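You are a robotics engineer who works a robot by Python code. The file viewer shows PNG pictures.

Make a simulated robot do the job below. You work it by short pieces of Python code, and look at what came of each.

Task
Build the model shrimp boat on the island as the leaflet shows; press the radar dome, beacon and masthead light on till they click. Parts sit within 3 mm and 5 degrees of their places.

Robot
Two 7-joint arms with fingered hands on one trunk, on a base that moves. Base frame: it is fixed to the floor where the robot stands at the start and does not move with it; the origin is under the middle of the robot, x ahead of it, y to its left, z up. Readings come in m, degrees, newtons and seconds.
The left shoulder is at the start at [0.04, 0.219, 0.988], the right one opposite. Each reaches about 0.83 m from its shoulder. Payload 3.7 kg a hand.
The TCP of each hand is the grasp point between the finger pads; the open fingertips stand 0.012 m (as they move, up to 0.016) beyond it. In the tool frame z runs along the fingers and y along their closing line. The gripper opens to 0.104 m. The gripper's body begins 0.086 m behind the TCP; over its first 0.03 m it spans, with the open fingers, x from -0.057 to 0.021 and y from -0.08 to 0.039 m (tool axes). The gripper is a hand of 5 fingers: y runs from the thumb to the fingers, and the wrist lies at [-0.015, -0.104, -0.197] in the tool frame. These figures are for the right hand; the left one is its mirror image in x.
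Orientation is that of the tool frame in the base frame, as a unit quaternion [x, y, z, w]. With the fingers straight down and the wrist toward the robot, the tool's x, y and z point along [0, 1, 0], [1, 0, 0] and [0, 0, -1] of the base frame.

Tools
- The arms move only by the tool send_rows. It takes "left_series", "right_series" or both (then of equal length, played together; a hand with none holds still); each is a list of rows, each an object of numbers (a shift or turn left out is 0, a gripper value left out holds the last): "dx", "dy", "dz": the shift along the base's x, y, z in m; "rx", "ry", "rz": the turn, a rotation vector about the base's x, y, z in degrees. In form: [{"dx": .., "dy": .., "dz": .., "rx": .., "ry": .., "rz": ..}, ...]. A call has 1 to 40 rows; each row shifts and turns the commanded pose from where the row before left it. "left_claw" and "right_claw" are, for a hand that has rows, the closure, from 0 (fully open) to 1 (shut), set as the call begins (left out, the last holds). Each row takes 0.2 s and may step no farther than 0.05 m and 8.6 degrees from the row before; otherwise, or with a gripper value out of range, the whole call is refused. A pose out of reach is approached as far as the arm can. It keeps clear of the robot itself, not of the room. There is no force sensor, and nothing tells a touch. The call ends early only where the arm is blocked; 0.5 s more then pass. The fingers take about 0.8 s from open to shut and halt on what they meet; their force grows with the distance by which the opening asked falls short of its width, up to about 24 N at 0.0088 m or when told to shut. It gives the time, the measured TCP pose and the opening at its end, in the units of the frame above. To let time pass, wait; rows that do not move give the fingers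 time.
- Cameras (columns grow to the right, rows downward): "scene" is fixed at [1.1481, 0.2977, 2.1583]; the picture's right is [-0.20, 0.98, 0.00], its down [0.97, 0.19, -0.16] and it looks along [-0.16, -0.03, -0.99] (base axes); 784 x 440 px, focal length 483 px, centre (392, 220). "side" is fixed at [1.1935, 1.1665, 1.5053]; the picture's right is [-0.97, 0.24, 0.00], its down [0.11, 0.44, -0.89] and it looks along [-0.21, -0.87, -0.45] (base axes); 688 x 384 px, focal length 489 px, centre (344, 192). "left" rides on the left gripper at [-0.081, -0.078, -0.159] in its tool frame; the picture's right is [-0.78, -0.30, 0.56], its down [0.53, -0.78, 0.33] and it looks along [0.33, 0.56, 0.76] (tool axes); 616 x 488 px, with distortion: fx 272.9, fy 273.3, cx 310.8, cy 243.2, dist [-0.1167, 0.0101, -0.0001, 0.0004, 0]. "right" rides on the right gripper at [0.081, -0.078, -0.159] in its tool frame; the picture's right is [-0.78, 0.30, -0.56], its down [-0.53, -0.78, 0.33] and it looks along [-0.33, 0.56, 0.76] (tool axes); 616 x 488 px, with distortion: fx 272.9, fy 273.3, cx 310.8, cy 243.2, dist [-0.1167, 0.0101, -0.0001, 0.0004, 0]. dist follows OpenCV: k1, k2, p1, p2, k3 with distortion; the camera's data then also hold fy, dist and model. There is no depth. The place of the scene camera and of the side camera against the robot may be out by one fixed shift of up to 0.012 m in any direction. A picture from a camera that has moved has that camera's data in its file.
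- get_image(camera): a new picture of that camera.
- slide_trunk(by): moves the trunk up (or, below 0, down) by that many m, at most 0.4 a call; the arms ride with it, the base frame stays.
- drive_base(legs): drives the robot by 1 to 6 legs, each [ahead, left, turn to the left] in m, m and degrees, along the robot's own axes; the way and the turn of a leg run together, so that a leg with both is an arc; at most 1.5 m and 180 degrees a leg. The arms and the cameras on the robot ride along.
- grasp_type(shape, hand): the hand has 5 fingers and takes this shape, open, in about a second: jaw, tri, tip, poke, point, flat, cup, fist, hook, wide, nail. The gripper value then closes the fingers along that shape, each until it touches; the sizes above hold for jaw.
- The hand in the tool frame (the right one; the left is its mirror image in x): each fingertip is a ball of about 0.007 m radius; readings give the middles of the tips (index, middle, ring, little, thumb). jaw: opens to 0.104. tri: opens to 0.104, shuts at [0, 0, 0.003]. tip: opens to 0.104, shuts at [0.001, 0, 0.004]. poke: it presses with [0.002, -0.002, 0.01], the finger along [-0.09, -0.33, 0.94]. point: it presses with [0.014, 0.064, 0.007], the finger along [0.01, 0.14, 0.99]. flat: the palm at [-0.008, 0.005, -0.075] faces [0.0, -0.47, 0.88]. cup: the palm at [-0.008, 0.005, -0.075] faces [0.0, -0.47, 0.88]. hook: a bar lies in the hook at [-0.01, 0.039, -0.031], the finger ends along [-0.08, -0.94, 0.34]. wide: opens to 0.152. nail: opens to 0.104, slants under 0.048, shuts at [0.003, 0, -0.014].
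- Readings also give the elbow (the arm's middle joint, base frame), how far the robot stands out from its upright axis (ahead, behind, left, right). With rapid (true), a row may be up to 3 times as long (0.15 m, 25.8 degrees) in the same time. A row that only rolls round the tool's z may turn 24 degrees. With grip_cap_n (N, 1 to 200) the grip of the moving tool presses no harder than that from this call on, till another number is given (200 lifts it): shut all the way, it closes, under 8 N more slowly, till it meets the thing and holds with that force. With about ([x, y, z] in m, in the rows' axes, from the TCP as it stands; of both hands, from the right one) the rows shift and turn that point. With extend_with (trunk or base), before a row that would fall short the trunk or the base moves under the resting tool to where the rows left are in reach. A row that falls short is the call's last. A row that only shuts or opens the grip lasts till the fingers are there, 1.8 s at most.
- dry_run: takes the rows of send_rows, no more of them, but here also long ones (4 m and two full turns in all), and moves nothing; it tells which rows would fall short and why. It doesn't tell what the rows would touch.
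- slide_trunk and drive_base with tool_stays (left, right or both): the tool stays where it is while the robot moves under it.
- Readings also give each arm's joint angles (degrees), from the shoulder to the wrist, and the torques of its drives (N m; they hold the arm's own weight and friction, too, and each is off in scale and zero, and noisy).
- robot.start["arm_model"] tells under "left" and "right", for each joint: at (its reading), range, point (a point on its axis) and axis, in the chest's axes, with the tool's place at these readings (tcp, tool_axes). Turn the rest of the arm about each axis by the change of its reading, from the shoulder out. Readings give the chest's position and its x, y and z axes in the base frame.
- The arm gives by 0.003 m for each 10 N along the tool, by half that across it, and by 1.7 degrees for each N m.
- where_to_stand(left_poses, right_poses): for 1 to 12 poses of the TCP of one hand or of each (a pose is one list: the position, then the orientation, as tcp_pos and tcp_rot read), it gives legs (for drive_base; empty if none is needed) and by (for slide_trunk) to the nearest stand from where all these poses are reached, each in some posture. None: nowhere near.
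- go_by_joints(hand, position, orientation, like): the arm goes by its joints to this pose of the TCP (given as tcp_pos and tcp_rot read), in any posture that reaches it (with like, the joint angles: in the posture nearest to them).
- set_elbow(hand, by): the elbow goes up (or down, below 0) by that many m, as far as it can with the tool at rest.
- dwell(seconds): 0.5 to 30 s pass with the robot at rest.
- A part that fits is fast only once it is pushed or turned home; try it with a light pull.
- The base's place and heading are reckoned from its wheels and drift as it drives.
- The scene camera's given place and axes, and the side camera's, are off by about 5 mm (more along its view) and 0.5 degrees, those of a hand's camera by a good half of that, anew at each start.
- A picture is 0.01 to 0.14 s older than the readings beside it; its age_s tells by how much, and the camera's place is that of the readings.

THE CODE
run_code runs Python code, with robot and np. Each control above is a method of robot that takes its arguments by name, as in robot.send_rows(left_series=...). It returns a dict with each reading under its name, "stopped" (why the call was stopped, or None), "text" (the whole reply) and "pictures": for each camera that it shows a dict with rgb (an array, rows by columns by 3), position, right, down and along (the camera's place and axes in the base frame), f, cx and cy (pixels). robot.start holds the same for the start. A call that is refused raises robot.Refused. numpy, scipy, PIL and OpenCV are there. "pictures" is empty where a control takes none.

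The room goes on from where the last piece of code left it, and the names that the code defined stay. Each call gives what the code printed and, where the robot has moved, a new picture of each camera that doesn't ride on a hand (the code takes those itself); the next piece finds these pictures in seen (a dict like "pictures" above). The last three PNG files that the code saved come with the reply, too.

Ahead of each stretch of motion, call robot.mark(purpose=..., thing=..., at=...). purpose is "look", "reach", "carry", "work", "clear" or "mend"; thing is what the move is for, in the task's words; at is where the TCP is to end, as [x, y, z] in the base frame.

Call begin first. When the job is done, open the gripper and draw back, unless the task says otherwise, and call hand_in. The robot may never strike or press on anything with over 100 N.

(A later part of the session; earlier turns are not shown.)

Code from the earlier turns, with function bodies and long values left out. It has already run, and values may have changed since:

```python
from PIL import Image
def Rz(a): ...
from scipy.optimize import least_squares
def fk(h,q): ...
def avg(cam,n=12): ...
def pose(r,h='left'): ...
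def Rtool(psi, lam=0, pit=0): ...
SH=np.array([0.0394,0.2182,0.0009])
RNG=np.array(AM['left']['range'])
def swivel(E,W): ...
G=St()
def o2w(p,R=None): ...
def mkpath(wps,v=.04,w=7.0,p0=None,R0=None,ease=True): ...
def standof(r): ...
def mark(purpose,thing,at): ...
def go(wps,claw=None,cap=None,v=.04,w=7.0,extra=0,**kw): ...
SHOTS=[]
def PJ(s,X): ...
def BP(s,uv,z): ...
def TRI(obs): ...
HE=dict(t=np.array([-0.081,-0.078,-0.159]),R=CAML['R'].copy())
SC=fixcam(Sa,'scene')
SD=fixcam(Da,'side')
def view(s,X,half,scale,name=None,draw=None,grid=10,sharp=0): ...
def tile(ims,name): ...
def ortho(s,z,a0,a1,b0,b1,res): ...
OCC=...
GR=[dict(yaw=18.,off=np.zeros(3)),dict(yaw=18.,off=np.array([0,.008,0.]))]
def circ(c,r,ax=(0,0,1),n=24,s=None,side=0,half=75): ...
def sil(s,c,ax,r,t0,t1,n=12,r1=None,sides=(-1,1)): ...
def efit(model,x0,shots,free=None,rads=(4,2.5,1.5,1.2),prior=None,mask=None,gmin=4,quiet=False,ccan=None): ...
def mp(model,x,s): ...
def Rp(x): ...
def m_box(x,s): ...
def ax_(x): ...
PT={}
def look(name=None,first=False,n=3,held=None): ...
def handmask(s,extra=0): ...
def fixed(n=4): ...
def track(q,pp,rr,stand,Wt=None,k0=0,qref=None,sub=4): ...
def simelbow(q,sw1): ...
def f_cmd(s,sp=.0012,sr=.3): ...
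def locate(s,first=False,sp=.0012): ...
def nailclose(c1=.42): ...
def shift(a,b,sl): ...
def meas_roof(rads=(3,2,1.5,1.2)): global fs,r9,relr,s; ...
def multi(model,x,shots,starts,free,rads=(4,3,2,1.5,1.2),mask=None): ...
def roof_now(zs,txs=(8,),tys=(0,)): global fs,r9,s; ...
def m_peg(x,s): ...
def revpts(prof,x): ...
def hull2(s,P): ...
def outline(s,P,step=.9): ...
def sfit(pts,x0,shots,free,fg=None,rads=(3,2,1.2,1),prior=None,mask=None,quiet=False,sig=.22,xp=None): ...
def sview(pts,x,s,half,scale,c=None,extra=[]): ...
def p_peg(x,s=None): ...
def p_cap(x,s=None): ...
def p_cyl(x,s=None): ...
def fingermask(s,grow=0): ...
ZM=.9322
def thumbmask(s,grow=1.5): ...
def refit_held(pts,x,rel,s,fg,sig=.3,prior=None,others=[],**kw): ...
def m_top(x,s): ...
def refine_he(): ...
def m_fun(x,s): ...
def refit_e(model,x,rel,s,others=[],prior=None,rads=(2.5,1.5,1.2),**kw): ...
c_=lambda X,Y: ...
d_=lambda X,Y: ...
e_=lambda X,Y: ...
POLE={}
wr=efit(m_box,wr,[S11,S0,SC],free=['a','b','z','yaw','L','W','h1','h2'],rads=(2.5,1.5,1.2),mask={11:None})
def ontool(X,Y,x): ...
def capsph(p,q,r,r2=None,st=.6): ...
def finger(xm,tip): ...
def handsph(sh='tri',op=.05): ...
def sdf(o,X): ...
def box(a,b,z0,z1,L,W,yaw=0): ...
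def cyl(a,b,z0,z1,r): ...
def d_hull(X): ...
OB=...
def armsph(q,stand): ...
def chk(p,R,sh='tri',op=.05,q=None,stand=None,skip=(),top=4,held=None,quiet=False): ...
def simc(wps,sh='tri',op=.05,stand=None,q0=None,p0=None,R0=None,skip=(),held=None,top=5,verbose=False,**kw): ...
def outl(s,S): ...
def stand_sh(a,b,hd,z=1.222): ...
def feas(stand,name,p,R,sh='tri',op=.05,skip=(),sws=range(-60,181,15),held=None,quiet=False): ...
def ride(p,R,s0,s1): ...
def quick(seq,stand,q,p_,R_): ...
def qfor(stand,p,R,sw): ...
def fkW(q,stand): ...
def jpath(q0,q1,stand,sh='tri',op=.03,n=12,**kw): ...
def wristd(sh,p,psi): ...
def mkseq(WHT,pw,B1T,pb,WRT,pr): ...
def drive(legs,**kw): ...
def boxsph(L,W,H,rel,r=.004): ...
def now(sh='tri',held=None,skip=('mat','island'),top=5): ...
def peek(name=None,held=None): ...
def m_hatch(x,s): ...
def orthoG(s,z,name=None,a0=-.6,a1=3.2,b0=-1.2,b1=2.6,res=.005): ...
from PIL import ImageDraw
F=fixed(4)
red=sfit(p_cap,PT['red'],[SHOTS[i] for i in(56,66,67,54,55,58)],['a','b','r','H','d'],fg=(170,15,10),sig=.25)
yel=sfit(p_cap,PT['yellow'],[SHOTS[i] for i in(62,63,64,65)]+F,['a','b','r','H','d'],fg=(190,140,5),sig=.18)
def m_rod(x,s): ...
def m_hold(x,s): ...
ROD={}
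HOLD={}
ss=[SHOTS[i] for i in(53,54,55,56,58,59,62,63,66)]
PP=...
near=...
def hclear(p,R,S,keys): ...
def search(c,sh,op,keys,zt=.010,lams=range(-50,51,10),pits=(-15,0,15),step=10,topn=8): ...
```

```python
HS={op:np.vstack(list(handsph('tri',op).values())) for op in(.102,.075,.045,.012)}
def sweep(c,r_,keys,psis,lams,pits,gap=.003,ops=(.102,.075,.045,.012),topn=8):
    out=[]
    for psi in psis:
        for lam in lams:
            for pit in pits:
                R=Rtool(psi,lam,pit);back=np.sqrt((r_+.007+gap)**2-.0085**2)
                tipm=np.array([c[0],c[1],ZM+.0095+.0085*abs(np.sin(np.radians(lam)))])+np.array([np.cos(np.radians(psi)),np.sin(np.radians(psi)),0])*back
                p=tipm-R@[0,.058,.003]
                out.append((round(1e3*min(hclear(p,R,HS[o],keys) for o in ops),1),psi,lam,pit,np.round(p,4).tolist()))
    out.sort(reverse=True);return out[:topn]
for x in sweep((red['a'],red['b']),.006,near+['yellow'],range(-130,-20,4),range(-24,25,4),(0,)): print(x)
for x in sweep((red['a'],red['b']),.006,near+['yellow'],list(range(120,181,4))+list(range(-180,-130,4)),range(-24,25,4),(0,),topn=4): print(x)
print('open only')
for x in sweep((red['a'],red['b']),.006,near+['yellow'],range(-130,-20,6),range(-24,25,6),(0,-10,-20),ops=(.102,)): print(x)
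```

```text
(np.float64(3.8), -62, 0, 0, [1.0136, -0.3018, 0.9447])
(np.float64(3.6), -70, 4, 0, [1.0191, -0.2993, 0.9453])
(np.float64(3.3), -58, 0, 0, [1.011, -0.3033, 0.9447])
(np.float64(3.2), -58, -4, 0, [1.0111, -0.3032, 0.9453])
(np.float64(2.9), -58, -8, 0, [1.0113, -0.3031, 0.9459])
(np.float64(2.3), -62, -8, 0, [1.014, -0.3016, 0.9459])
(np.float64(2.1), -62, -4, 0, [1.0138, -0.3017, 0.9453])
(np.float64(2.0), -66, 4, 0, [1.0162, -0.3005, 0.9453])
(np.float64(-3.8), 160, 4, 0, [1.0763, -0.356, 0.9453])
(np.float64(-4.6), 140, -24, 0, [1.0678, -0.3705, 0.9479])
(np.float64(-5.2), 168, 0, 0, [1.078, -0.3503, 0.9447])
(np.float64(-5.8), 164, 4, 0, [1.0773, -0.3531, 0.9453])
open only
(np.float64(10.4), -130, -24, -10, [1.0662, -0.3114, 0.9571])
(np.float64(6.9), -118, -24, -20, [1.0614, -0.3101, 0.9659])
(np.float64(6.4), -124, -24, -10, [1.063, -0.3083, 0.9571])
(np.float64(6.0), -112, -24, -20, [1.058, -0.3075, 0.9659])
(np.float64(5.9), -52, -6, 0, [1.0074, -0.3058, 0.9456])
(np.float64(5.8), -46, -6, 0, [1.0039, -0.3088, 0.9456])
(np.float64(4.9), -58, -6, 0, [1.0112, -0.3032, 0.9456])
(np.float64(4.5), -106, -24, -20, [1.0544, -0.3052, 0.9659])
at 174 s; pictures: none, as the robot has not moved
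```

```python
S=HS[.102];S=S[S[:,2]>-.116];print((S[:,:3]-S[:,3:]).min(0),(S[:,:3]+S[:,3:]).max(0))
for psi,lam,p in[(-62,0,[1.0136,-.3018,.9447]),(-52,-6,[1.0074,-.3058,.9456]),(-70,4,[1.0191,-.2993,.9453])]:
    for op in(.102,.06,.012): print(psi,lam,op,end=' ');chk(np.array(p),Rtool(psi,lam),'tri',op,skip=('mat','island','red'),top=6)
def topview(p,R,sh,op,name=None,c=(1.02,-.33),half=.11,sc=3500,extra=[]):
    n=int(2*half*sc);im=Image.new('RGB',(n,n),'white');d=ImageDraw.Draw(im,'RGBA');f=lambda a,b:((b-c[1]+half)*sc,(a-c[0]+half)*sc)
    for k,v in handsph(sh,op).items():
        for x in np.c_[p+v[:,:3]@R.T,v[:,3]]:
            u,w=f(x[0],x[1]);r_=x[3]*sc;t=np.clip((x[2]-x[3]-ZM)/.2,0,1);d.ellipse([u-r_,w-r_,u+r_,w+r_],outline=(int(255*t),int(160*(1-t)),int(255*(1-t)),200))
    for k,o in OB.items():
        if o[0]=='cyl' and k!='lamp': u,w=f(*o[1][:2]);r_=o[2]*sc;d.ellipse([u-r_,w-r_,u+r_,w+r_],fill=(0,0,0,60 if k.startswith('h_') else 200));d.text((u+r_,w),k if not k.startswith('h_') else '',fill='black')
        if o[0]=='box' and k not in('island',): d.polygon([f(*(o[1]+o[2]@(o[3]*[i,j,0]))[:2]) for i,j in((1,1),(1,-1),(-1,-1),(-1,1))],outline='black')
    return im
tile([topview(np.array([1.0136,-.3018,.9447]),Rtool(-62,0),'tri',.102),topview(np.array([1.0074,-.3058,.9456]),Rtool(-52,-6),'tri',.102)],'a.png')
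```

```text
[-0.021  -0.0683 -0.1325] [0.058  0.0737 0.011 ]
-62 0 0.102 out2/ring 3.8 mast/palm 6.9 h_out2/middle 13.2 wh/thumb 28.1 yellow/index 32.0 h_out1/index 33.8
-62 0 0.06 out2/ring 3.8 mast/palm 6.9 h_out2/middle 8.9 h_mast/index 18.5 yellow/index 42.3 wh/thumb 42.8
-62 0 0.012 out2/ring 3.8 h_mast/index 5.2 mast/palm 6.9 h_out2/middle 12.7 yellow/index 52.4 h_boom/index 55.2
-52 -6 0.102 out2/middle 5.8 h_out2/middle 8.7 mast/palm 11.1 wh/thumb 26.1 hatch/thumb 30.1 h_out1/index 32.5
-52 -6 0.06 h_out2/middle 7.0 out2/middle 7.2 mast/palm 11.1 h_mast/index 19.1 hatch/thumb 38.9 wh/thumb 41.6
-52 -6 0.012 h_mast/index 0.6 mast/index 7.6 out2/middle 8.4 h_out2/middle 13.4 hatch/thumb 51.9 yellow/index 54.3
-70 4 0.102 out2/ring 3.6 mast/palm 4.1 h_out2/middle 15.3 yellow/index 30.1 h_out1/middle 32.6 h_mast/index 34.6
-70 4 0.06 out2/ring 3.6 mast/palm 4.1 h_out2/middle 10.4 h_mast/index 18.5 yellow/index 42.0 h_out1/middle 46.5
-70 4 0.012 out2/ring 3.6 mast/palm 4.1 h_mast/index 9.5 h_out2/middle 12.0 yellow/index 52.5 h_boom/index 54.5
at 174 s; pictures: a.png
```

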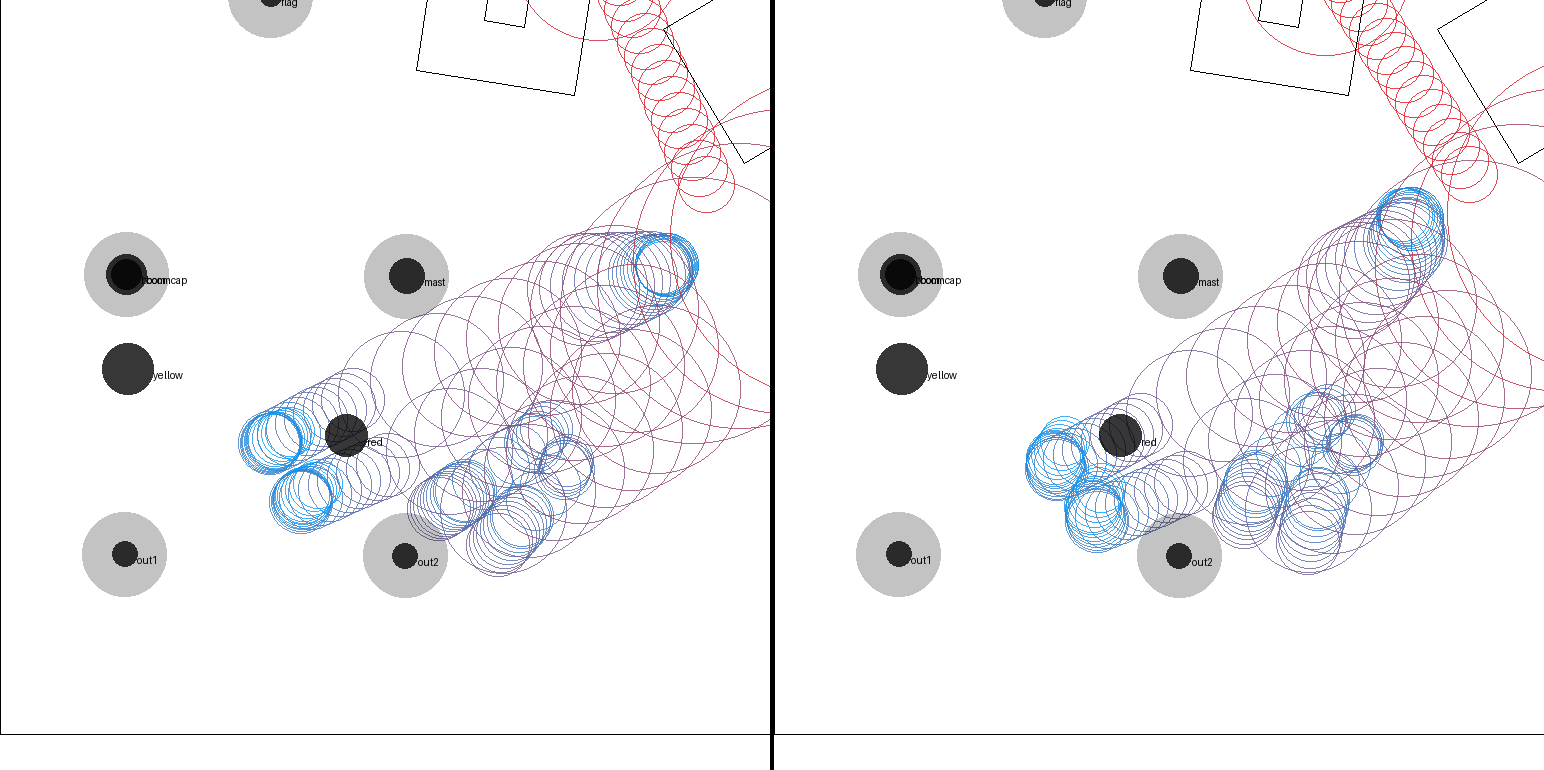

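```python
OB.pop('stickX',None)
st0=standof(G.last);q0=G.last['left_joint angles']
pT,RT=np.array([.80,-.30,1.20]),Rtool(40,0,1)
qT,_,_=simc([(G.p+[0,-.002,.04],None),([.82,-.25,1.08],Rtool(43)),(pT,RT)],sh='nail',op=.06,skip=('mat','island','wr'),verbose=True)
def quick2(seq,stand,q,p_,R_,pr=True):
    for nm,wps in seq:
        rows,pp,rr=mkpath(wps,p0=p_,R0=R_);Qs=track(q,pp,rr,stand,sub=3);q,p_,R_=Qs[-1],pp[-1],rr[-1]
        mm=np.minimum(Qs-RNG[:,0],RNG[:,1]-Qs).min(0);cl=(9,'');dm=0
        for k in Qs:
            A_=np.vstack(list(armsph(k,stand).values()));cl=min(cl,min((float((sdf(o,A_[:,:3])-A_[:,3]).min()),kk) for kk,o in OB.items()));dm=max(dm,np.linalg.norm(fk('left',k)[2][5]-SH))
        pts=fk('left',q)[2]
        if pr: print('  %-10s'%nm,np.round(q),'sw %4.0f'%swivel(pts[3],pts[5]),'margin %3.0f (J%d)'%(mm.min(),mm.argmin()+1),'dmax %.3f'%dm,cl[1],round(cl[0]*1e3))
    return q,p_,R_
Rr=Rtool(-54,-4,0)
seqM=[('red',[([1.0,-.25,1.1],Rr),([1.008,-.305,1.0],None),([1.008,-.305,.945],None)]),
 ('red put',[([1.008,-.28,1.0],None),([1.0,-.15,1.13],Rtool(-100)),([.96,.19,1.15],Rtool(180)),([.95,.2186,1.067],None)]),
 ('wh',[([.95,.2186,1.14],None),([.93,-.15,1.1],Rtool(205)),([.923,-.214,.955],Rtool(211))]),
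 ('wh put',[([.923,-.2,1.08],None),([.96,.22,1.16],Rtool(180)),([.969,.264,1.077],None)]),
 ('wr',[([.969,.264,1.15],None),([.85,-.15,1.08],Rtool(220)),([.826,-.222,.925],Rtool(226))]),
 ('wr put',[([.83,-.2,1.05],None),([.96,.22,1.15],Rtool(180)),([.969,.264,1.075],None)])]
for hd in(100,112):
  for bs in(-.12,-.18):
    st=(1.705,bs-(Rz(hd).as_matrix()@SH)[1],hd,1.222);print(hd,bs,np.round(st,3));quick2(seqM,st,qT,*ride(pT,RT,st0,st))
```

```text
0 [ 0.827 -0.221  0.956] [ 34. 122. -94.  85.  77. -36.  99.] 31
1 [ 0.826 -0.225  0.995] [ 34. 126. -89.  86.  82. -39.  93.] 34
2 [ 0.824 -0.235  1.034] [ 33. 131. -84.  88.  86. -43.  87.] 38
3 [ 0.821 -0.247  1.072] [ 33. 134. -79.  90.  89. -47.  82.] 41
4 [ 0.817 -0.26   1.11 ] [ 32. 138. -74.  91.  92. -51.  79.] 43
5 [ 0.811 -0.275  1.146] [ 31. 141. -69.  92.  95. -55.  76.] 45
6 [ 0.804 -0.291  1.182] [ 30. 144. -64.  92.  98. -59.  74.] 46
7 [ 0.8 -0.3  1.2] [ 30. 146. -62.  92. 100. -61.  73.] 46
rows 8 margin [96.  1. 53. 52. 64. 54. 73.] dmax 0.478 end q [ 30. 146. -62.  92. 100. -61.  73.] sw 46 | b1/index@0 22.3 wh/index@0 23.7 b2/thumb@0 25.4 leaf/fore@0 37.3 stick2/thumb@0 67.3
100 -0.12 [  1.705  -0.121 100.      1.222]
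  red        [ 17. 114. -94.  69. 129. -72. 147.] sw   14 margin   1 (J2) dmax 0.527 mast 72
  red put    [-40. 128.  -1.  64. 101. -53.  78.] sw   37 margin   9 (J2) dmax 0.539 mast 84
  wh         [ 29. 122. -92.  87.  78. -34. 101.] sw   28 margin  12 (J2) dmax 0.549 out2 98
  wh put     [-48. 134.   5.  58. 106. -56.  77.] sw   33 margin  11 (J2) dmax 0.554 out2 106
  wr         [ 18.  98. -82.  42. 107. -45.  80.] sw   27 margin  11 (J2) dmax 0.584 hull 82
  wr put     [-48. 133.   6.  58. 105. -56.  77.] sw   34 margin  14 (J2) dmax 0.580 hull 99
100 -0.18 [  1.705  -0.181 100.      1.222]
  red        [  6. 113. -79.  71. 129. -75. 153.] sw   16 margin   1 (J2) dmax 0.526 mast 72
  red put    [-57. 135.   9.  46. 111. -56.  71.] sw   31 margin   9 (J1) dmax 0.577 mast 84
  wh         [ 19. 119. -79.  88.  79. -39. 107.] sw   29 margin  10 (J2) dmax 0.587 out2 92
  wh put     [-65. 141.  15.  34. 116. -61.  67.] sw   29 margin   1 (J1) dmax 0.596 out2 101
  wr         [  3.  96. -55.  42.  94. -53.  87.] sw   39 margin   1 (J1) dmax 0.607 hull 82
  wr put     [-66. 140.  16.  34. 115. -61.  67.] sw   30 margin   0 (J1) dmax 0.595 out2 94
112 -0.12 [  1.705  -0.075 112.      1.222]
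  red        [ -3. 111. -65.  67. 122. -76. 148.] sw   21 margin   2 (J2) dmax 0.531 mast 72
  red put    [-50. 138.   9.  62. 105. -51.  76.] sw   33 margin   9 (J2) dmax 0.543 mast 84
  wh         [ 15. 116. -71.  85.  77. -38.  99.] sw   33 margin   7 (J2) dmax 0.553 out2 94
  wh put     [-55. 144.  13.  56. 109. -55.  75.] sw   31 margin   3 (J2) dmax 0.557 out2 103
  wr         [-56.  97.   8.  39.  92. -51.  79.] sw   43 margin   1 (J2) dmax 0.589 hull 82
  wr put     [-56. 141.  19.  56. 102. -58.  77.] sw   37 margin   6 (J2) dmax 0.585 out2 90
112 -0.18 [  1.705  -0.135 112.      1.222]
  red        [-17. 113. -49.  69. 125. -78. 154.] sw   22 margin   2 (J2) dmax 0.530 mast 70
  red put    [-63. 146.  16.  44. 114. -56.  69.] sw   29 margin   1 (J2) dmax 0.580 mast 84
  wh         [  2. 115. -55.  86.  77. -43. 104.] sw   34 margin  -0 (J2) dmax 0.590 out2 88
  wh put     [-70. 152.  20.  31. 118. -61.  65.] sw   28 margin  -5 (J2) dmax 0.599 out2 98
  wr         [-66. 107.   4.  39. 106. -50.  84.] sw   28 margin  -9 (J2) dmax 0.610 hull 82
  wr put     [-70. 152.  22.  31. 115. -62.  65.] sw   31 margin  -5 (J2) dmax 0.599 hull 99
at 174 s; pictures: none, as the robot has not moved
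```

```python
def Rside(az,ax=(0,0,1)):
    x=-np.array(ax,float)/np.linalg.norm(ax);z=np.array([np.cos(np.radians(az)),np.sin(np.radians(az)),0]);z=z-x*(x@z);z/=np.linalg.norm(z);return np.array([x,np.cross(z,x),z]).T
t25=np.tan(np.radians(27))
seqM2=[('hatch',[([.93,-.2,1.1],Rtool(171,28)),([.911,-.295,.956],None)]),('hatch put',[([.92,-.25,1.1],None),([.969,.024,1.1],Rtool(180,28)),([.969,.024,1.045],None)]),
 ('b2',[([.9,-.1,1.1],Rtool(200)),([.813,-.293,.95],Rtool(205))]),('b2 put',[([.85,-.2,1.1],None),([.942,-.03,1.036],Rtool(180))]),
 ('mast',[([.98,-.25,1.17],Rtool(230)),([.989,-.324,1.08],None)]),('mast put',[([.98,-.25,1.22],None),([.969,.153,1.17],Rtool(180))]),
 ('out2',[([1.1,-.1,1.2],Rtool(240,-45)),([1.12,-.32,1.05],Rside(165)),([1.069,-.324,1.04],None)]),('port',[([1.069,-.3,1.17],None),([.9,0,1.2],Rside(110)),([.88,.143,1.11],Rside(90,(-t25,0,1)))]),
 ('out1',[([.9,0,1.2],None),([1.12,-.4,1.07],Rside(175)),([1.069,-.404,1.04],None)]),('stbd',[([1.069,-.38,1.17],None),([1.06,.143,1.11],Rside(130,(t25,0,1)))]),
 ('flag',[([1.1,0,1.15],Rside(160)),([.909,-.363,1.0],Rside(190))]),('flag put',[([.92,-.3,1.12],None),([.969,-.056,1.09],Rside(170))])]
for hd in(92,105,120):
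    st=(1.705,-.12-(Rz(hd).as_matrix()@SH)[1],hd,1.222);p_,R_=np.array([1.02,-.2,1.2]),Rtool(215)
    for sw in(50,-55):
        q=qfor(st,p_,R_,sw);print('heading',hd,'sw',sw,np.round(q));quick2(seqM+seqM2,st,q,p_,R_)
```

```text
ast       [ 138.   53.   67.   95. -105.  -36.  -18.] sw  -59 margin  32 (J1) dmax 0.455 out2 109
  mast put   [ 114.   17.   86.   75. -110.  -56.   -6.] sw  -73 margin  33 (J1) dmax 0.507 out2 130
  out2       [ 139.   82.   94.  125.   17. -104.  -47.] sw  -50 margin -10 (J4) dmax 0.492 island 59
  port       [119.  54. 112.  72. -44. -72. -10.] sw  -42 margin   4 (J4) dmax 0.516 fs 50
  out1       [150.  86.  77. 118.  21. -92. -42.] sw  -56 margin   5 (J6) dmax 0.511 island 57
  stbd       [ 125.   60.  160.  112.    3. -122. -109.] sw   13 margin -13 (J3) dmax 0.373 island 36
  flag       [171.  82.  80.  85.  45. -67. -86.] sw  -22 margin -12 (J6) dmax 0.478 mat 7
  flag put   [ 166.   62.  126.  115.   40.  -99. -106.] sw   20 margin  -1 (J1) dmax 0.464 mat 31
heading 105 sw 50 [ 35. 151. -60. 103.  97. -67.  82.]
  red        [ 15. 112. -84.  68. 122. -75. 149.] sw   21 margin  -4 (J2) dmax 0.528 mast 72
  red put    [-45. 131.   7.  64.  99. -54.  78.] sw   38 margin  13 (J2) dmax 0.539 mast 84
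  wh         [ 29. 119. -85.  86.  76. -38. 100.] sw   33 margin  14 (J2) dmax 0.550 out2 94
  wh put     [-51. 137.  12.  57. 104. -57.  77.] sw   36 margin  10 (J2) dmax 0.554 out2 102
  wr         [ 12.  96. -63.  41.  95. -50.  81.] sw   39 margin   9 (J2) dmax 0.585 hull 82
  wr put     [-52. 136.  13.  57. 103. -57.  78.] sw   37 margin  11 (J2) dmax 0.581 hull 99
  hatch      [ 34. 121. -97.  84.  56. -26.  68.] sw   28 margin  11 (J2) dmax 0.541 out2 42
  hatch put  [-25. 129. -21.  88.  87. -63.  76.] sw   31 margin  10 (J2) dmax 0.475 out2 51
  b2         [  45.  101. -105.   36.  124.  -34.   37.] sw   30 margin  18 (J2) dmax 0.592 mast 33
  b2 put     [ 13. 124. -54.  94.  82. -38.  79.] sw   41 margin  20 (J2) dmax 0.587 mast 50
  mast       [ 29. 143. -89.  95.  95. -45.  92.] sw   30 margin  -0 (J2) dmax 0.453 out2 109
  mast put   [-19. 138. -15.  76. 110. -55.  70.] sw   33 margin  -3 (J2) dmax 0.506 out2 130
  out2       [  89.  160. -137.  125.  -42.  -76.  219.] sw   59 margin -48 (J7) dmax 0.491 island 59
  port       [ 106.  103. -116.   73.  -27.   11.  227.] sw   83 margin -60 (J7) dmax 0.514 fs 50
  out1       [  92.  166. -132.  118.  -38.  -71.  217.] sw   65 margin -75 (J7) dmax 0.510 island 57
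  stbd       [ 158.  106. -191.  113.  -55.  -95.  196.] sw   82 margin -44 (J7) dmax 0.372 island 36
  flag       [ 126.  142. -129.   85.  -30.  -79.  196.] sw   98 margin -42 (J3) dmax 0.476 mat 7
  flag put   [ 137.  118. -149.  115.  -23. -111.  186.] sw   98 margin -21 (J7) dmax 0.463 mat 31
heading 105 sw -55 [ 135.   17.   75.  103. -120.  -44.  -18.]
  red        [  82.   51.  105.   68. -126.  -73.   91.] sw  -86 margin  24 (J6) dmax 0.527 mast 72
  red put    [ 104.    9.  104.   64. -115.  -46.    8.] sw  -69 margin  27 (J2) dmax 0.539 mast 84
  wh         [ 129.   49.  108.   86. -100.  -13.  -36.] sw  -36 margin  31 (J2) dmax 0.550 mast 106
  wh put     [ 102.    6.  101.   57. -117.  -51.   17.] sw  -74 margin  29 (J2) dmax 0.554 mast 112
  wr         [  82.   59.  115.   41. -120.  -41.   31.] sw  -74 margin  29 (J2) dmax 0.585 fs 68
  wr put     [ 102.    6.  101.   57. -117.  -51.   17.] sw  -74 margin  29 (J2) dmax 0.581 fs 83
  hatch      [ 189.   60.   89.   84. -132.   15.  -89.] sw    9 margin -19 (J1) dmax 0.541 out2 48
  hatch put  [  99.    5.   99.   88. -117.  -38.  -16.] sw  -77 margin -15 (J1) dmax 0.475 out2 55
  b2         [ 100.   75.  116.   36. -116.  -36.   -8.] sw  -55 margin  30 (J2) dmax 0.592 mast 44
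  b2 put     [125.  25. 108.  94. -88. -30. -56.] sw  -45 margin  38 (J4) dmax 0.587 mast 59
  mast       [ 128.   43.   80.   95. -104.  -36.  -19.] sw  -59 margin  42 (J1) dmax 0.453 out2 109
  mast put   [ 112.    4.   90.   76. -108.  -57.   -7.] sw  -75 margin  27 (J2) dmax 0.506 out2 130
  out2       [ 127.   74.  111.  125.   12. -106.  -54.] sw  -43 margin -11 (J4) dmax 0.491 island 59
  port       [110.  40. 118.  73. -40. -74.  -8.] sw  -47 margin   4 (J4) dmax 0.515 fs 50
  out1       [143.  78.  92. 118.  14. -96. -52.] sw  -44 margin   6 (J6) dmax 0.510 island 57
  stbd       [ 114.   43.  168.  113.   11. -122. -102.] sw    5 margin -21 (J3) dmax 0.372 island 36
  flag       [160.  79. 105.  85.  36. -75. -95.] sw   -6 margin -22 (J3) dmax 0.476 mat 7
  flag put   [ 149.   59.  150.  115.   38. -102. -109.] sw   24 margin  -3 (J3) dmax 0.463 mat 31
heading 120 sw 50 [ 25. 142. -45. 100.  97. -67.  81.]
  red        [-18. 109. -41.  64. 115. -81. 149.] sw   29 margin   5 (J2) dmax 0.540 mast 71
  red put    [-55. 144.  17.  60. 105. -52.  74.] sw   34 margin   3 (J2) dmax 0.549 mast 84
  wh         [  7. 111. -54.  83.  75. -43.  95.] sw   41 margin   2 (J2) dmax 0.560 out2 89
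  wh put     [-59. 150.  20.  53. 109. -56.  73.] sw   32 margin  -3 (J2) dmax 0.564 out2 98
  wr         [-77. 110.  13.  33. 113. -47.  73.] sw   25 margin -11 (J1) dmax 0.597 hull 82
  wr put     [-60. 149.  22.  53. 107. -56.  74.] sw   34 margin  -2 (J2) dmax 0.593 hull 99
  hatch      [ 13. 113. -68.  81.  60. -29.  59.] sw   34 margin   0 (J2) dmax 0.551 out2 40
  hatch put  [-40. 138.  -3.  85.  89. -61.  74.] sw   29 margin   8 (J2) dmax 0.486 out2 48
  b2         [ 24.  79. -10.  25.  55. -53.  30.] sw  106 margin  11 (J2) dmax 0.604 mast 23
  b2 put     [  1. 110. -22.  91.  74. -52.  72.] sw   61 margin  29 (J4) dmax 0.598 out2 31
  mast       [ 30. 131. -69.  92.  86. -57.  91.] sw   45 margin  13 (J2) dmax 0.465 out2 109
  mast put   [-33. 140.  10.  72. 105. -59.  69.] sw   41 margin   7 (J2) dmax 0.516 out2 130
  out2       [  88.  143. -136.  123.  -40.  -76.  220.] sw   59 margin -49 (J7) dmax 0.501 island 59
  port       [ 67.  85. -80.  69. -13.  13. 215.] sw   80 margin -47 (J7) dmax 0.526 fs 50
  out1       [  97.  153. -131.  116.  -38.  -68.  212.] sw   72 margin -62 (J7) dmax 0.522 island 57
  stbd       [ 103.   61. -156.  111.  -29. -114.  221.] sw   44 margin -49 (J7) dmax 0.381 island 36
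  flag       [ 121.  116. -149.   82.  -14.  -84.  212.] sw   73 margin -47 (J7) dmax 0.487 mat 7
  flag put   [ 112.   85. -143.  113.    3. -113.  213.] sw   68 margin -41 (J7) dmax 0.473 mat 31
heading 120 sw -55 [ 132.    8.   86.  100. -121.  -44.  -16.]
  red        [  80.   38.  100.   64. -121.  -78.   91.] sw  -91 margin  22 (J6) dmax 0.540 mast 72
  red put    [ 102.   -4.  104.   60. -112.  -48.    9.] sw  -73 margin  15 (J2) dmax 0.549 mast 84
  wh         [111.  34. 116.  83. -93. -22. -32.] sw  -50 margin  19 (J2) dmax 0.560 mast 106
  wh put     [ 100.   -6.  101.   53. -115.  -53.   18.] sw  -77 margin  17 (J2) dmax 0.564 mast 112
  wr         [  79.   47.  107.   33. -114.  -47.   35.] sw  -84 margin  17 (J2) dmax 0.597 fs 68
  wr put     [ 100.   -6.  101.   53. -115.  -53.   18.] sw  -76 margin  17 (J2) dmax 0.593 fs 83
  hatch      [ 120.   46.  118.   81.  -58.  -18. -127.] sw  -37 margin  16 (J2) dmax 0.551 mast 49
  hatch put  [  97.   -8.   99.   85. -116.  -40.  -16.] sw  -79 margin  15 (J2) dmax 0.486 out2 55
  b2         [  83.   62.  116.   25. -106.  -42.   -2.] sw  -71 margin  18 (J2) dmax 0.604 mast 40
  b2 put     [120.  14. 116.  91. -89. -32. -53.] sw  -47 margin  29 (J4) dmax 0.598 mast 56
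  mast       [ 121.   32.   91.   92. -107.  -37.  -16.] sw  -60 margin  34 (J2) dmax 0.465 out2 109
  mast put   [ 113.   -7.   97.   72. -109.  -56.   -6.] sw  -74 margin  16 (J2) dmax 0.516 out2 130
  out2       [ 110.   59.  130.  123.   13. -103.  -54.] sw  -43 margin  -8 (J4) dmax 0.501 island 59
  port       [104.  27. 122.  69. -38. -74.  -4.] sw  -51 margin   6 (J4) dmax 0.527 fs 50
  out1       [132.  68. 112. 116.  10. -95. -61.] sw  -34 margin   9 (J6) dmax 0.522 island 57
  stbd       [ 109.   23.  169.  111.   19. -118.  -94.] sw   -4 margin -22 (J3) dmax 0.381 island 36
  flag       [ 134.   76.  144.   82.   28.  -78. -105.] sw    9 margin -30 (J3) dmax 0.487 mat 7
  flag put   [ 130.   42.  165.  113.   43.  -94. -103.] sw   13 margin -18 (J3) dmax 0.473 mat 31
at 174 s; pictures: none, as the robot has not moved
```

```python
def legof(s,t):
    d=np.array([t[0]-s[0],t[1]-s[1],0]);th=t[2]-s[2];v=Rz(-(s[2]+th/2)).as_matrix()@d;k=np.sinc(np.radians(th/2)/np.pi);return [float(v[0]/k),float(v[1]/k),float(th)]
def arc(s,l,n=20):
    out=[]
    for t in np.linspace(0,1,n):
        th=l[2]*t;v=Rz(s[2]+th/2).as_matrix()@[l[0]*t,l[1]*t,0]*np.sinc(np.radians(th/2)/np.pi);out.append((s[0]+v[0],s[1]+v[1],s[2]+th,s[3]))
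    return out
FUR=dict(isl=box(.819,-1.2,0,1,.882,3.33),endstool=box(.73,.55,0,1,.44,.34),st1=box(1.3,.0125,0,1,.26,.42),st2=box(1.3,-.575,0,1,.26,.41),table=box(1.15,2.0,0,1,1.9,1.0),counter=box(-1.03,-.5,0,1,1,4))
def route(pts,q=None,p=None,R=None,sh='tri',op=.05,held=None,s0=None):
    s0=s0 or standof(G.last);s=s0;L=[];q=G.last['left_joint angles'] if q is None else q;p=G.p if p is None else p;R=G.R if R is None else R
    for t in pts:
        l=legof(s,t);A_=arc(s,l);L.append(l);X=np.array([[x[0],x[1],.5] for x in A_])
        fb=min((float(sdf(o,X).min()),k) for k,o in FUR.items());ar=min(chk(*ride(p,R,s0,x),sh,op,q,x,held=held,quiet=True)[0] for x in A_)
        print(np.round(l,3),'base centre to %s %.3f'%fb[::-1],'| arm',ar[1:],round(ar[0]*1e3),'hand ends',np.round(ride(p,R,s0,A_[-1])[0],2));s=A_[-1]
    return L
pT,RT=np.array([.825,-.32,1.19]),Rtool(45,0,1)
wps=[(G.p+[0,-.002,.04],None),([.826,-.25,1.07],Rtool(45)),(pT,RT)]
qT,_,_=simc(wps,sh='nail',op=.06,skip=('mat','island','wr'))
pts=[(.05,.58,-66),(.45,1.10,-92),(1.30,1.08,-112),(1.92,.10,-235)]
L=route(pts,qT,pT,RT,'nail',.06)
```

```text
rows 8 margin [90.  7. 53. 55. 66. 50. 73.] dmax 0.478 end q [ 24. 140. -57.  87.  98. -65.  79.] sw 45 | b1/index@0 22.2 wh/index@0 23.7 b2/thumb@0 25.4 leaf/fore@0 37.2 stick2/thumb@0 67.3
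[-1.017  0.419 -0.706] base centre to isl 0.290 | arm ('lamp', 'fore') 143 hand ends [0.79 0.77 1.19]
[ -0.438   0.496 -26.   ] base centre to endstool 0.315 | arm ('island', 'upper') 306 hand ends [1.2  0.95 1.19]
[ -0.158   0.84  -20.   ] base centre to table 0.372 | arm ('hull', 'cam') 478 hand ends [1.95 0.68 1.19]
[  -0.617    1.275 -123.   ] base centre to table 0.419 | arm ('out2', 'index') 149 hand ends [ 1.23 -0.23  1.19]
at 174 s; pictures: none, as the robot has not moved
```

```python
OCC['wr']=np.array([[u,v,w] for u in(-.035,.035) for v in(-.028,.028) for w in(0,-.005)])@Rp(wr).T+[wr['a'],wr['b'],wr['z']]
mark('clear','wheelhouse roof',pT)
r=go(wps)
s=look('l.png');s['em']=handmask(s)
wr.update(efit(m_box,wr,[s,SHOTS[67]],free=['a','b','yaw'],rads=(2,1.2)))
L=route([(.05,.60,-66),(.40,1.11,-92)],sh='nail',op=.06)
mark('reach','red light',[1.008,-.305,.945])
r=drive(L);print(r['stands out'])
```

```text
t 176.2 stop None tcp [ 0.8255 -0.3191  1.1905] [45.21 -0.01  0.94] err [0.5 0.9 0.5] w 0.0604 J [29.6, 137.8, -55.3, 87.0, 93.6, -70.2, 79.9] sw 52 d 0.470 leaf 0.190 stand [  0.088  -0.519 -65.294   1.222]
shot 68 {'g': 683, 'd': 0} med 0.08 sd [0.14 0.08 0.07] TCP [ 0.8251 -0.3194  1.1903] [45.26 -0.01  0.97] vs cmd [0.12 0.6  0.25] [-0.03  0.01  0.26]
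fit n [88, 66] med 0.21 a=826.2(0.1) b=-221.6(0.1) yaw=-44.02°(0.18)
[-1.035  0.427 -0.707] base centre to isl 0.290 | arm ('lamp', 'fore') 143 hand ends [0.79 0.79 1.19]
[ -0.438   0.445 -26.   ] base centre to endstool 0.346 | arm ('island', 'upper') 316 hand ends [1.15 0.96 1.19]
drive t 185.7 None 
t 185.7 stop None tcp [1.1498 0.9101 1.191 ] [18.25  0.06  0.87] err [0. 0. 0.] w 0.0604 J [29.5, 137.8, -55.3, 86.9, 93.7, -70.2, 79.8] sw 52 d 0.471 leaf 0.794 stand [  0.401   1.071 -92.093   1.222]
[0.5, 0.299, 0.818, 0.495]
at 186 s; pictures: scene, side, l.png
```

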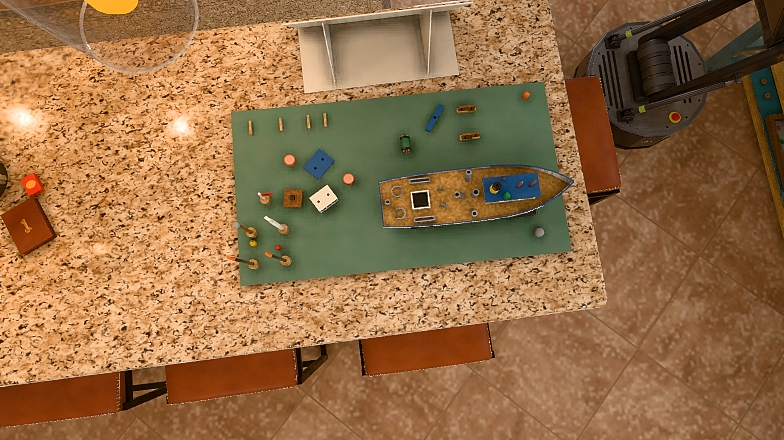

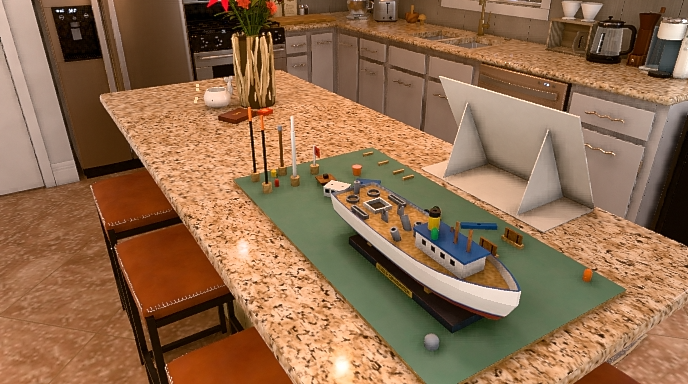

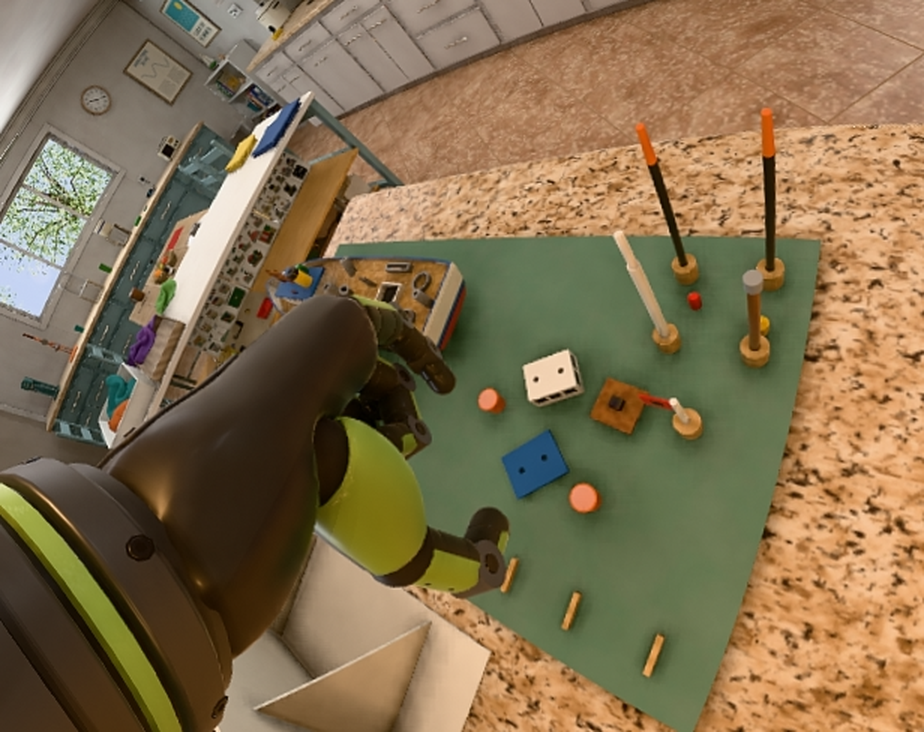

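```python
F=fixed(4);s=F[0]
im=view(s,(660,90),(110,90),6,draw=[circ([.40,1.11,.0],.26,n=60)[0],circ([.40,1.11,.2],.26,n=60)[0],circ([.40,1.071,.2],.26,n=60)[0]],grid=20)
im=Image.fromarray((255*(np.array(im)/255.)**.6).astype(np.uint8))
ph=robot.get_image(camera='left')['pictures']['left'];tile([im,Image.fromarray(ph['rgb'])],'a.png')
```

```text
crop scene* u=X/6+549.5 v=Y/6+-0.5 (1320, 1080)
at 186 s; pictures: a.png
```

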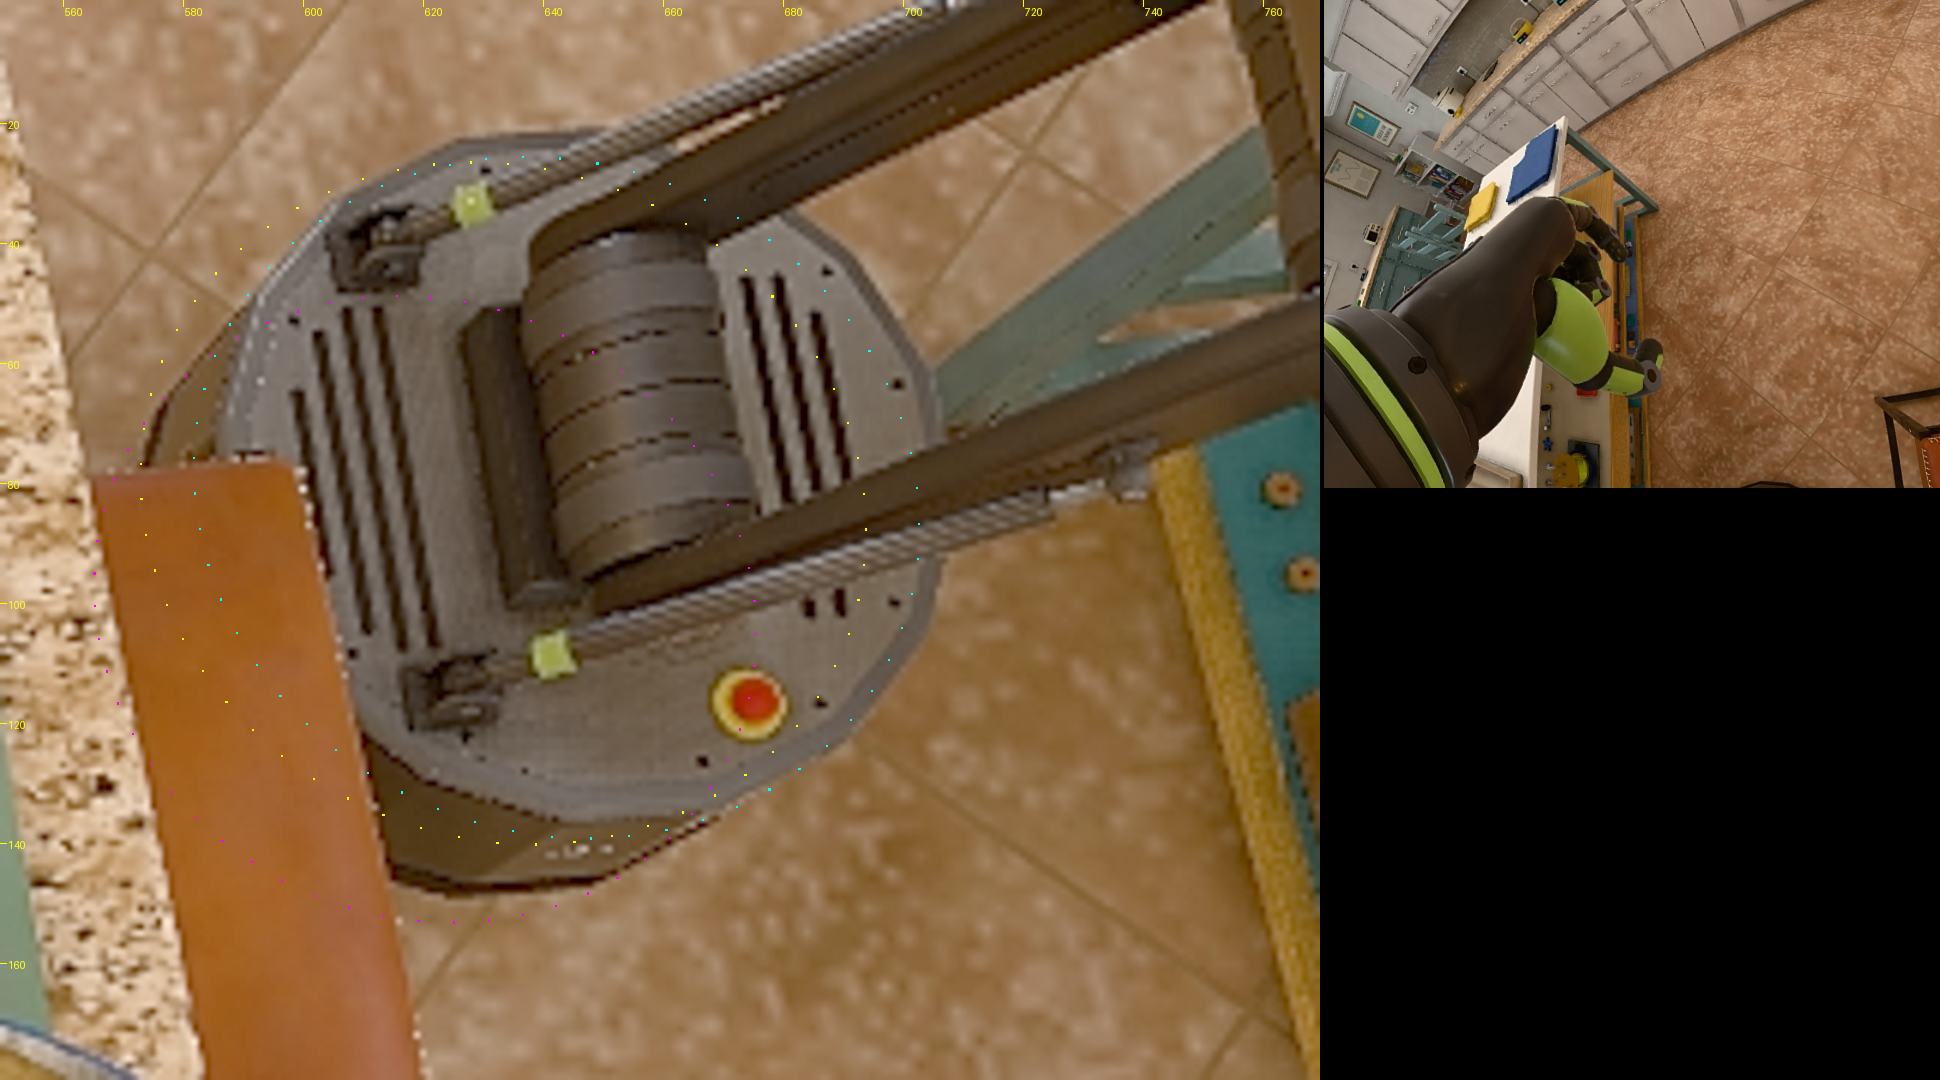

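```python
G.off=G.off+np.array([0,.039,0]);GR[G.grp]['off']=G.off.copy();G.p,G.R=o2w(*pose(G.last));print(standof(G.last))
def rawshot(n=2):
    s=avg('left',n);p,R=o2w(*pose(G.last));s['C']=p+R@HE['t'];s['Rc']=HE['R']@R.T;s['id']='raw'
    for k in('f','fy','cx','cy','dist'):
        if k in SHOTS[-1]: s[k]=SHOTS[-1][k]
    return s
s=rawshot();print(BP(s,np.array([[554.,398],[335,210]]),0))
L=route([(1.30,1.09,-106),(1.90,.62,-175),(1.93,.08,-238)],sh='nail',op=.06)
```

```text
(np.float64(0.4012054086837098), np.float64(1.1097423470501226), -92.09254374947632, np.float64(1.2215))
[[0.9267 0.6793 0.    ]
 [2.065  1.5372 0.    ]]
[ -0.122   0.893 -13.907] base centre to table 0.372 | arm ('hull', 'cam') 483 hand ends [1.99 0.75 1.19]
[ -0.174   0.791 -69.   ] base centre to table 0.410 | arm ('hull', 'upper') 542 hand ends [ 1.83 -0.14  1.19]
[ -0.282   0.494 -63.   ] base centre to st1 0.500 | arm ('out2', 'index') 149 hand ends [ 1.22 -0.21  1.19]
at 186 s; pictures: none, as the robot has not moved
```

```python
def setstand(t):
    x,y,h=G.last['robot x, y, heading'];G.yaw=h-t[2];G.off=np.array([t[0],t[1],0])-Rz(-G.yaw).as_matrix()@[x,y,0];G.off[2]=GR[G.grp]['off'][2]
    GR[G.grp].update(yaw=G.yaw,off=G.off.copy());G.p,G.R=o2w(*pose(G.last))
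r=drive(L)
print(standof(r));hd=standof(r)[2];setstand((1.93,.08,hd))
s=rawshot(3);F=fixed(4)
A_=ortho(s,.9234,.4,1.4,-.9,.5,.002);B_=ortho(SC,.9234,.4,1.4,-.9,.5,.002)
tile([Image.fromarray(A_),Image.fromarray(B_)],'a.png');Image.fromarray(s['rgb']).resize((924,732)).save('l.png')
```

```text
drive t 199.2 None 
t 199.2 stop None tcp [ 1.1967 -0.2181  1.191 ] [-127.53   -0.07    0.94] err [0. 0. 0.] w 0.0604 J [29.5, 137.7, -55.3, 86.8, 93.7, -70.2, 79.8] sw 52 d 0.471 leaf 0.683 stand [  1.909   0.075 121.807   1.222]
(np.float64(1.9091656095275502), np.float64(0.07450362932797071), 121.80745625052369, np.float64(1.2225))
at 199 s; pictures: scene, side, a.png, l.png
```

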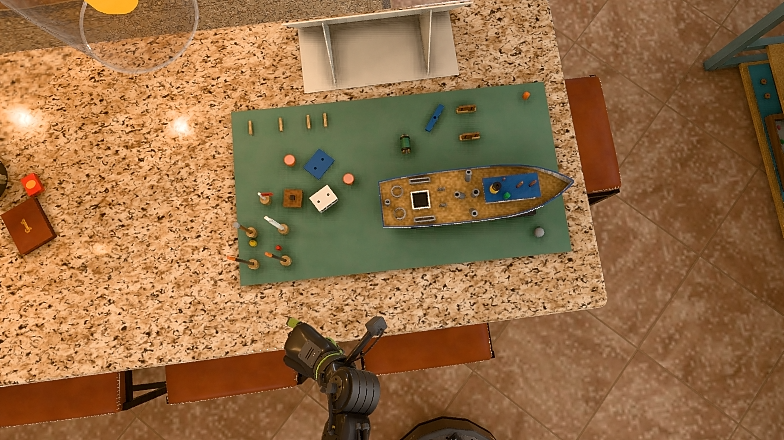

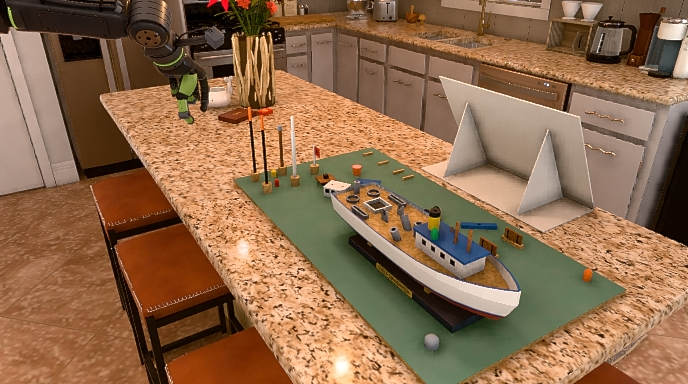

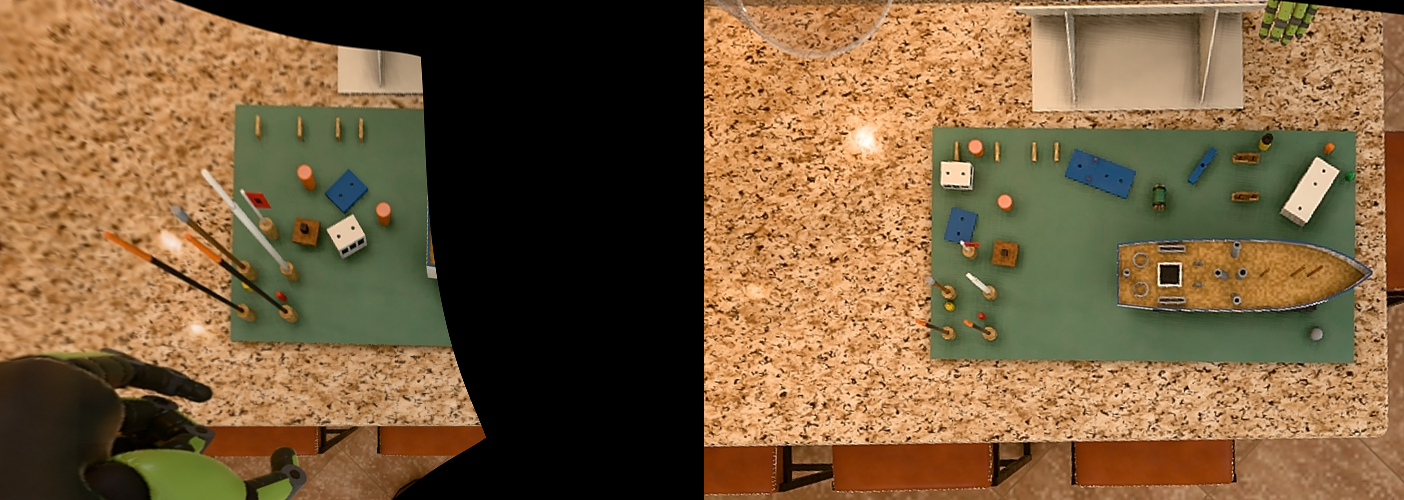

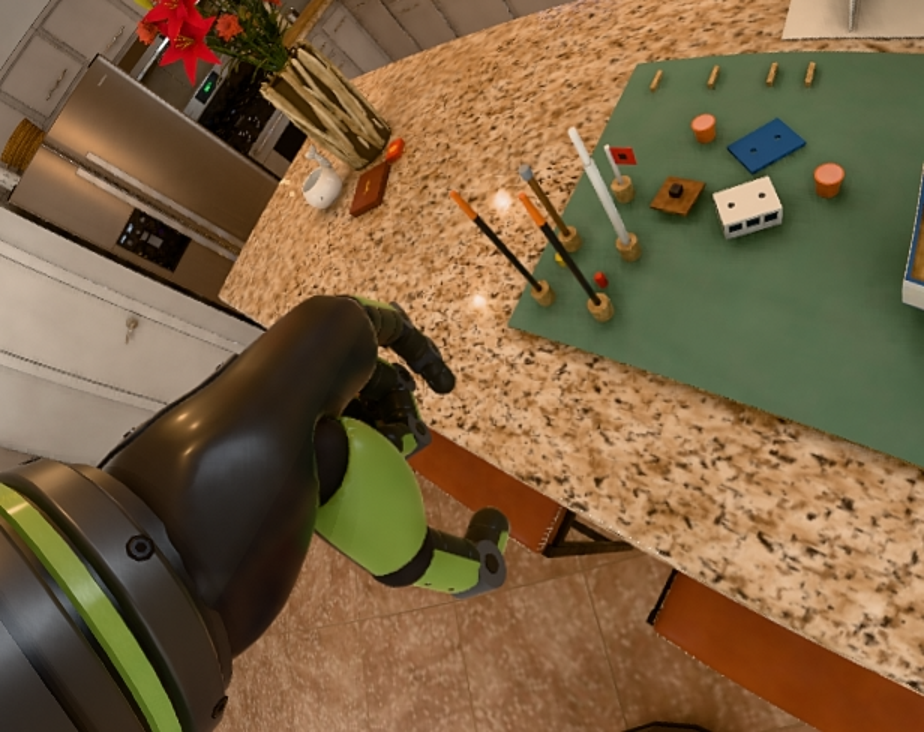

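```python
def coarse(pairs):
    s=rawshot(1);st=standof(G.last);p,R=o2w(*pose(G.last));U=np.array([x[0] for x in pairs],float);X=np.array([x[1] for x in pairs],float)
    def res(v):
        p1,R1=ride(p,R,st,(v[0],v[1],v[2],st[3]));s['C']=p1+R1@HE['t'];s['Rc']=HE['R']@R1.T;return (PJ(s,X)-U).ravel()
    o=least_squares(res,np.array(st[:3]));print('coarse',np.round(o.x,4),np.round(o.fun,1));setstand(o.x)
coarse([((np.array(u)+.5)/1.5-.5,X) for u,X in[((761,195),(.9152,-.2015,.9575)),((732,205),(.9306,-.2273,.9575)),((829,173),(.8796,-.1465,.9558)),((704,123),(.813,-.2931,.9558)),((455,196),(1.0683,-.4044,1.138)),((573,131),(.9889,-.3238,1.122))]])
s=look(first=True);print(np.round(standof(G.last),4))
tile([view(s,(400,400),(130,90),4,grid=20),view(F[0],(400,370),(130,70),4,grid=20)],'a.png')
view(F[1],(190,290),(110,110),5,'b.png',grid=20)
```

```text
coarse [  1.9622   0.0595 121.5878] [ 1.3  0.2  0.4  0.2  0.3  0.1 -1.7  0.5 -0.7 -0.9 -0.2 -0.2]
shot 69 {'g': 350, 'd': 0} med 0.11 sd [0.12 0.13 0.15] TCP [ 1.2477 -0.2244  1.1897] [-126.77    0.      0.84] vs cmd [-0.98  5.9  -1.31] [ 0.04 -0.12  0.98]
[  1.9566   0.0772 122.5505   1.2225]
crop 69 u=X/4+269.5 v=Y/4+309.5 (1040, 712)
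crop scene* u=X/4+269.5 v=Y/4+299.5 (1040, 560)
crop side* u=X/5+79.5 v=Y/5+179.5 (1100, 1020)
at 199 s; pictures: b.png
```

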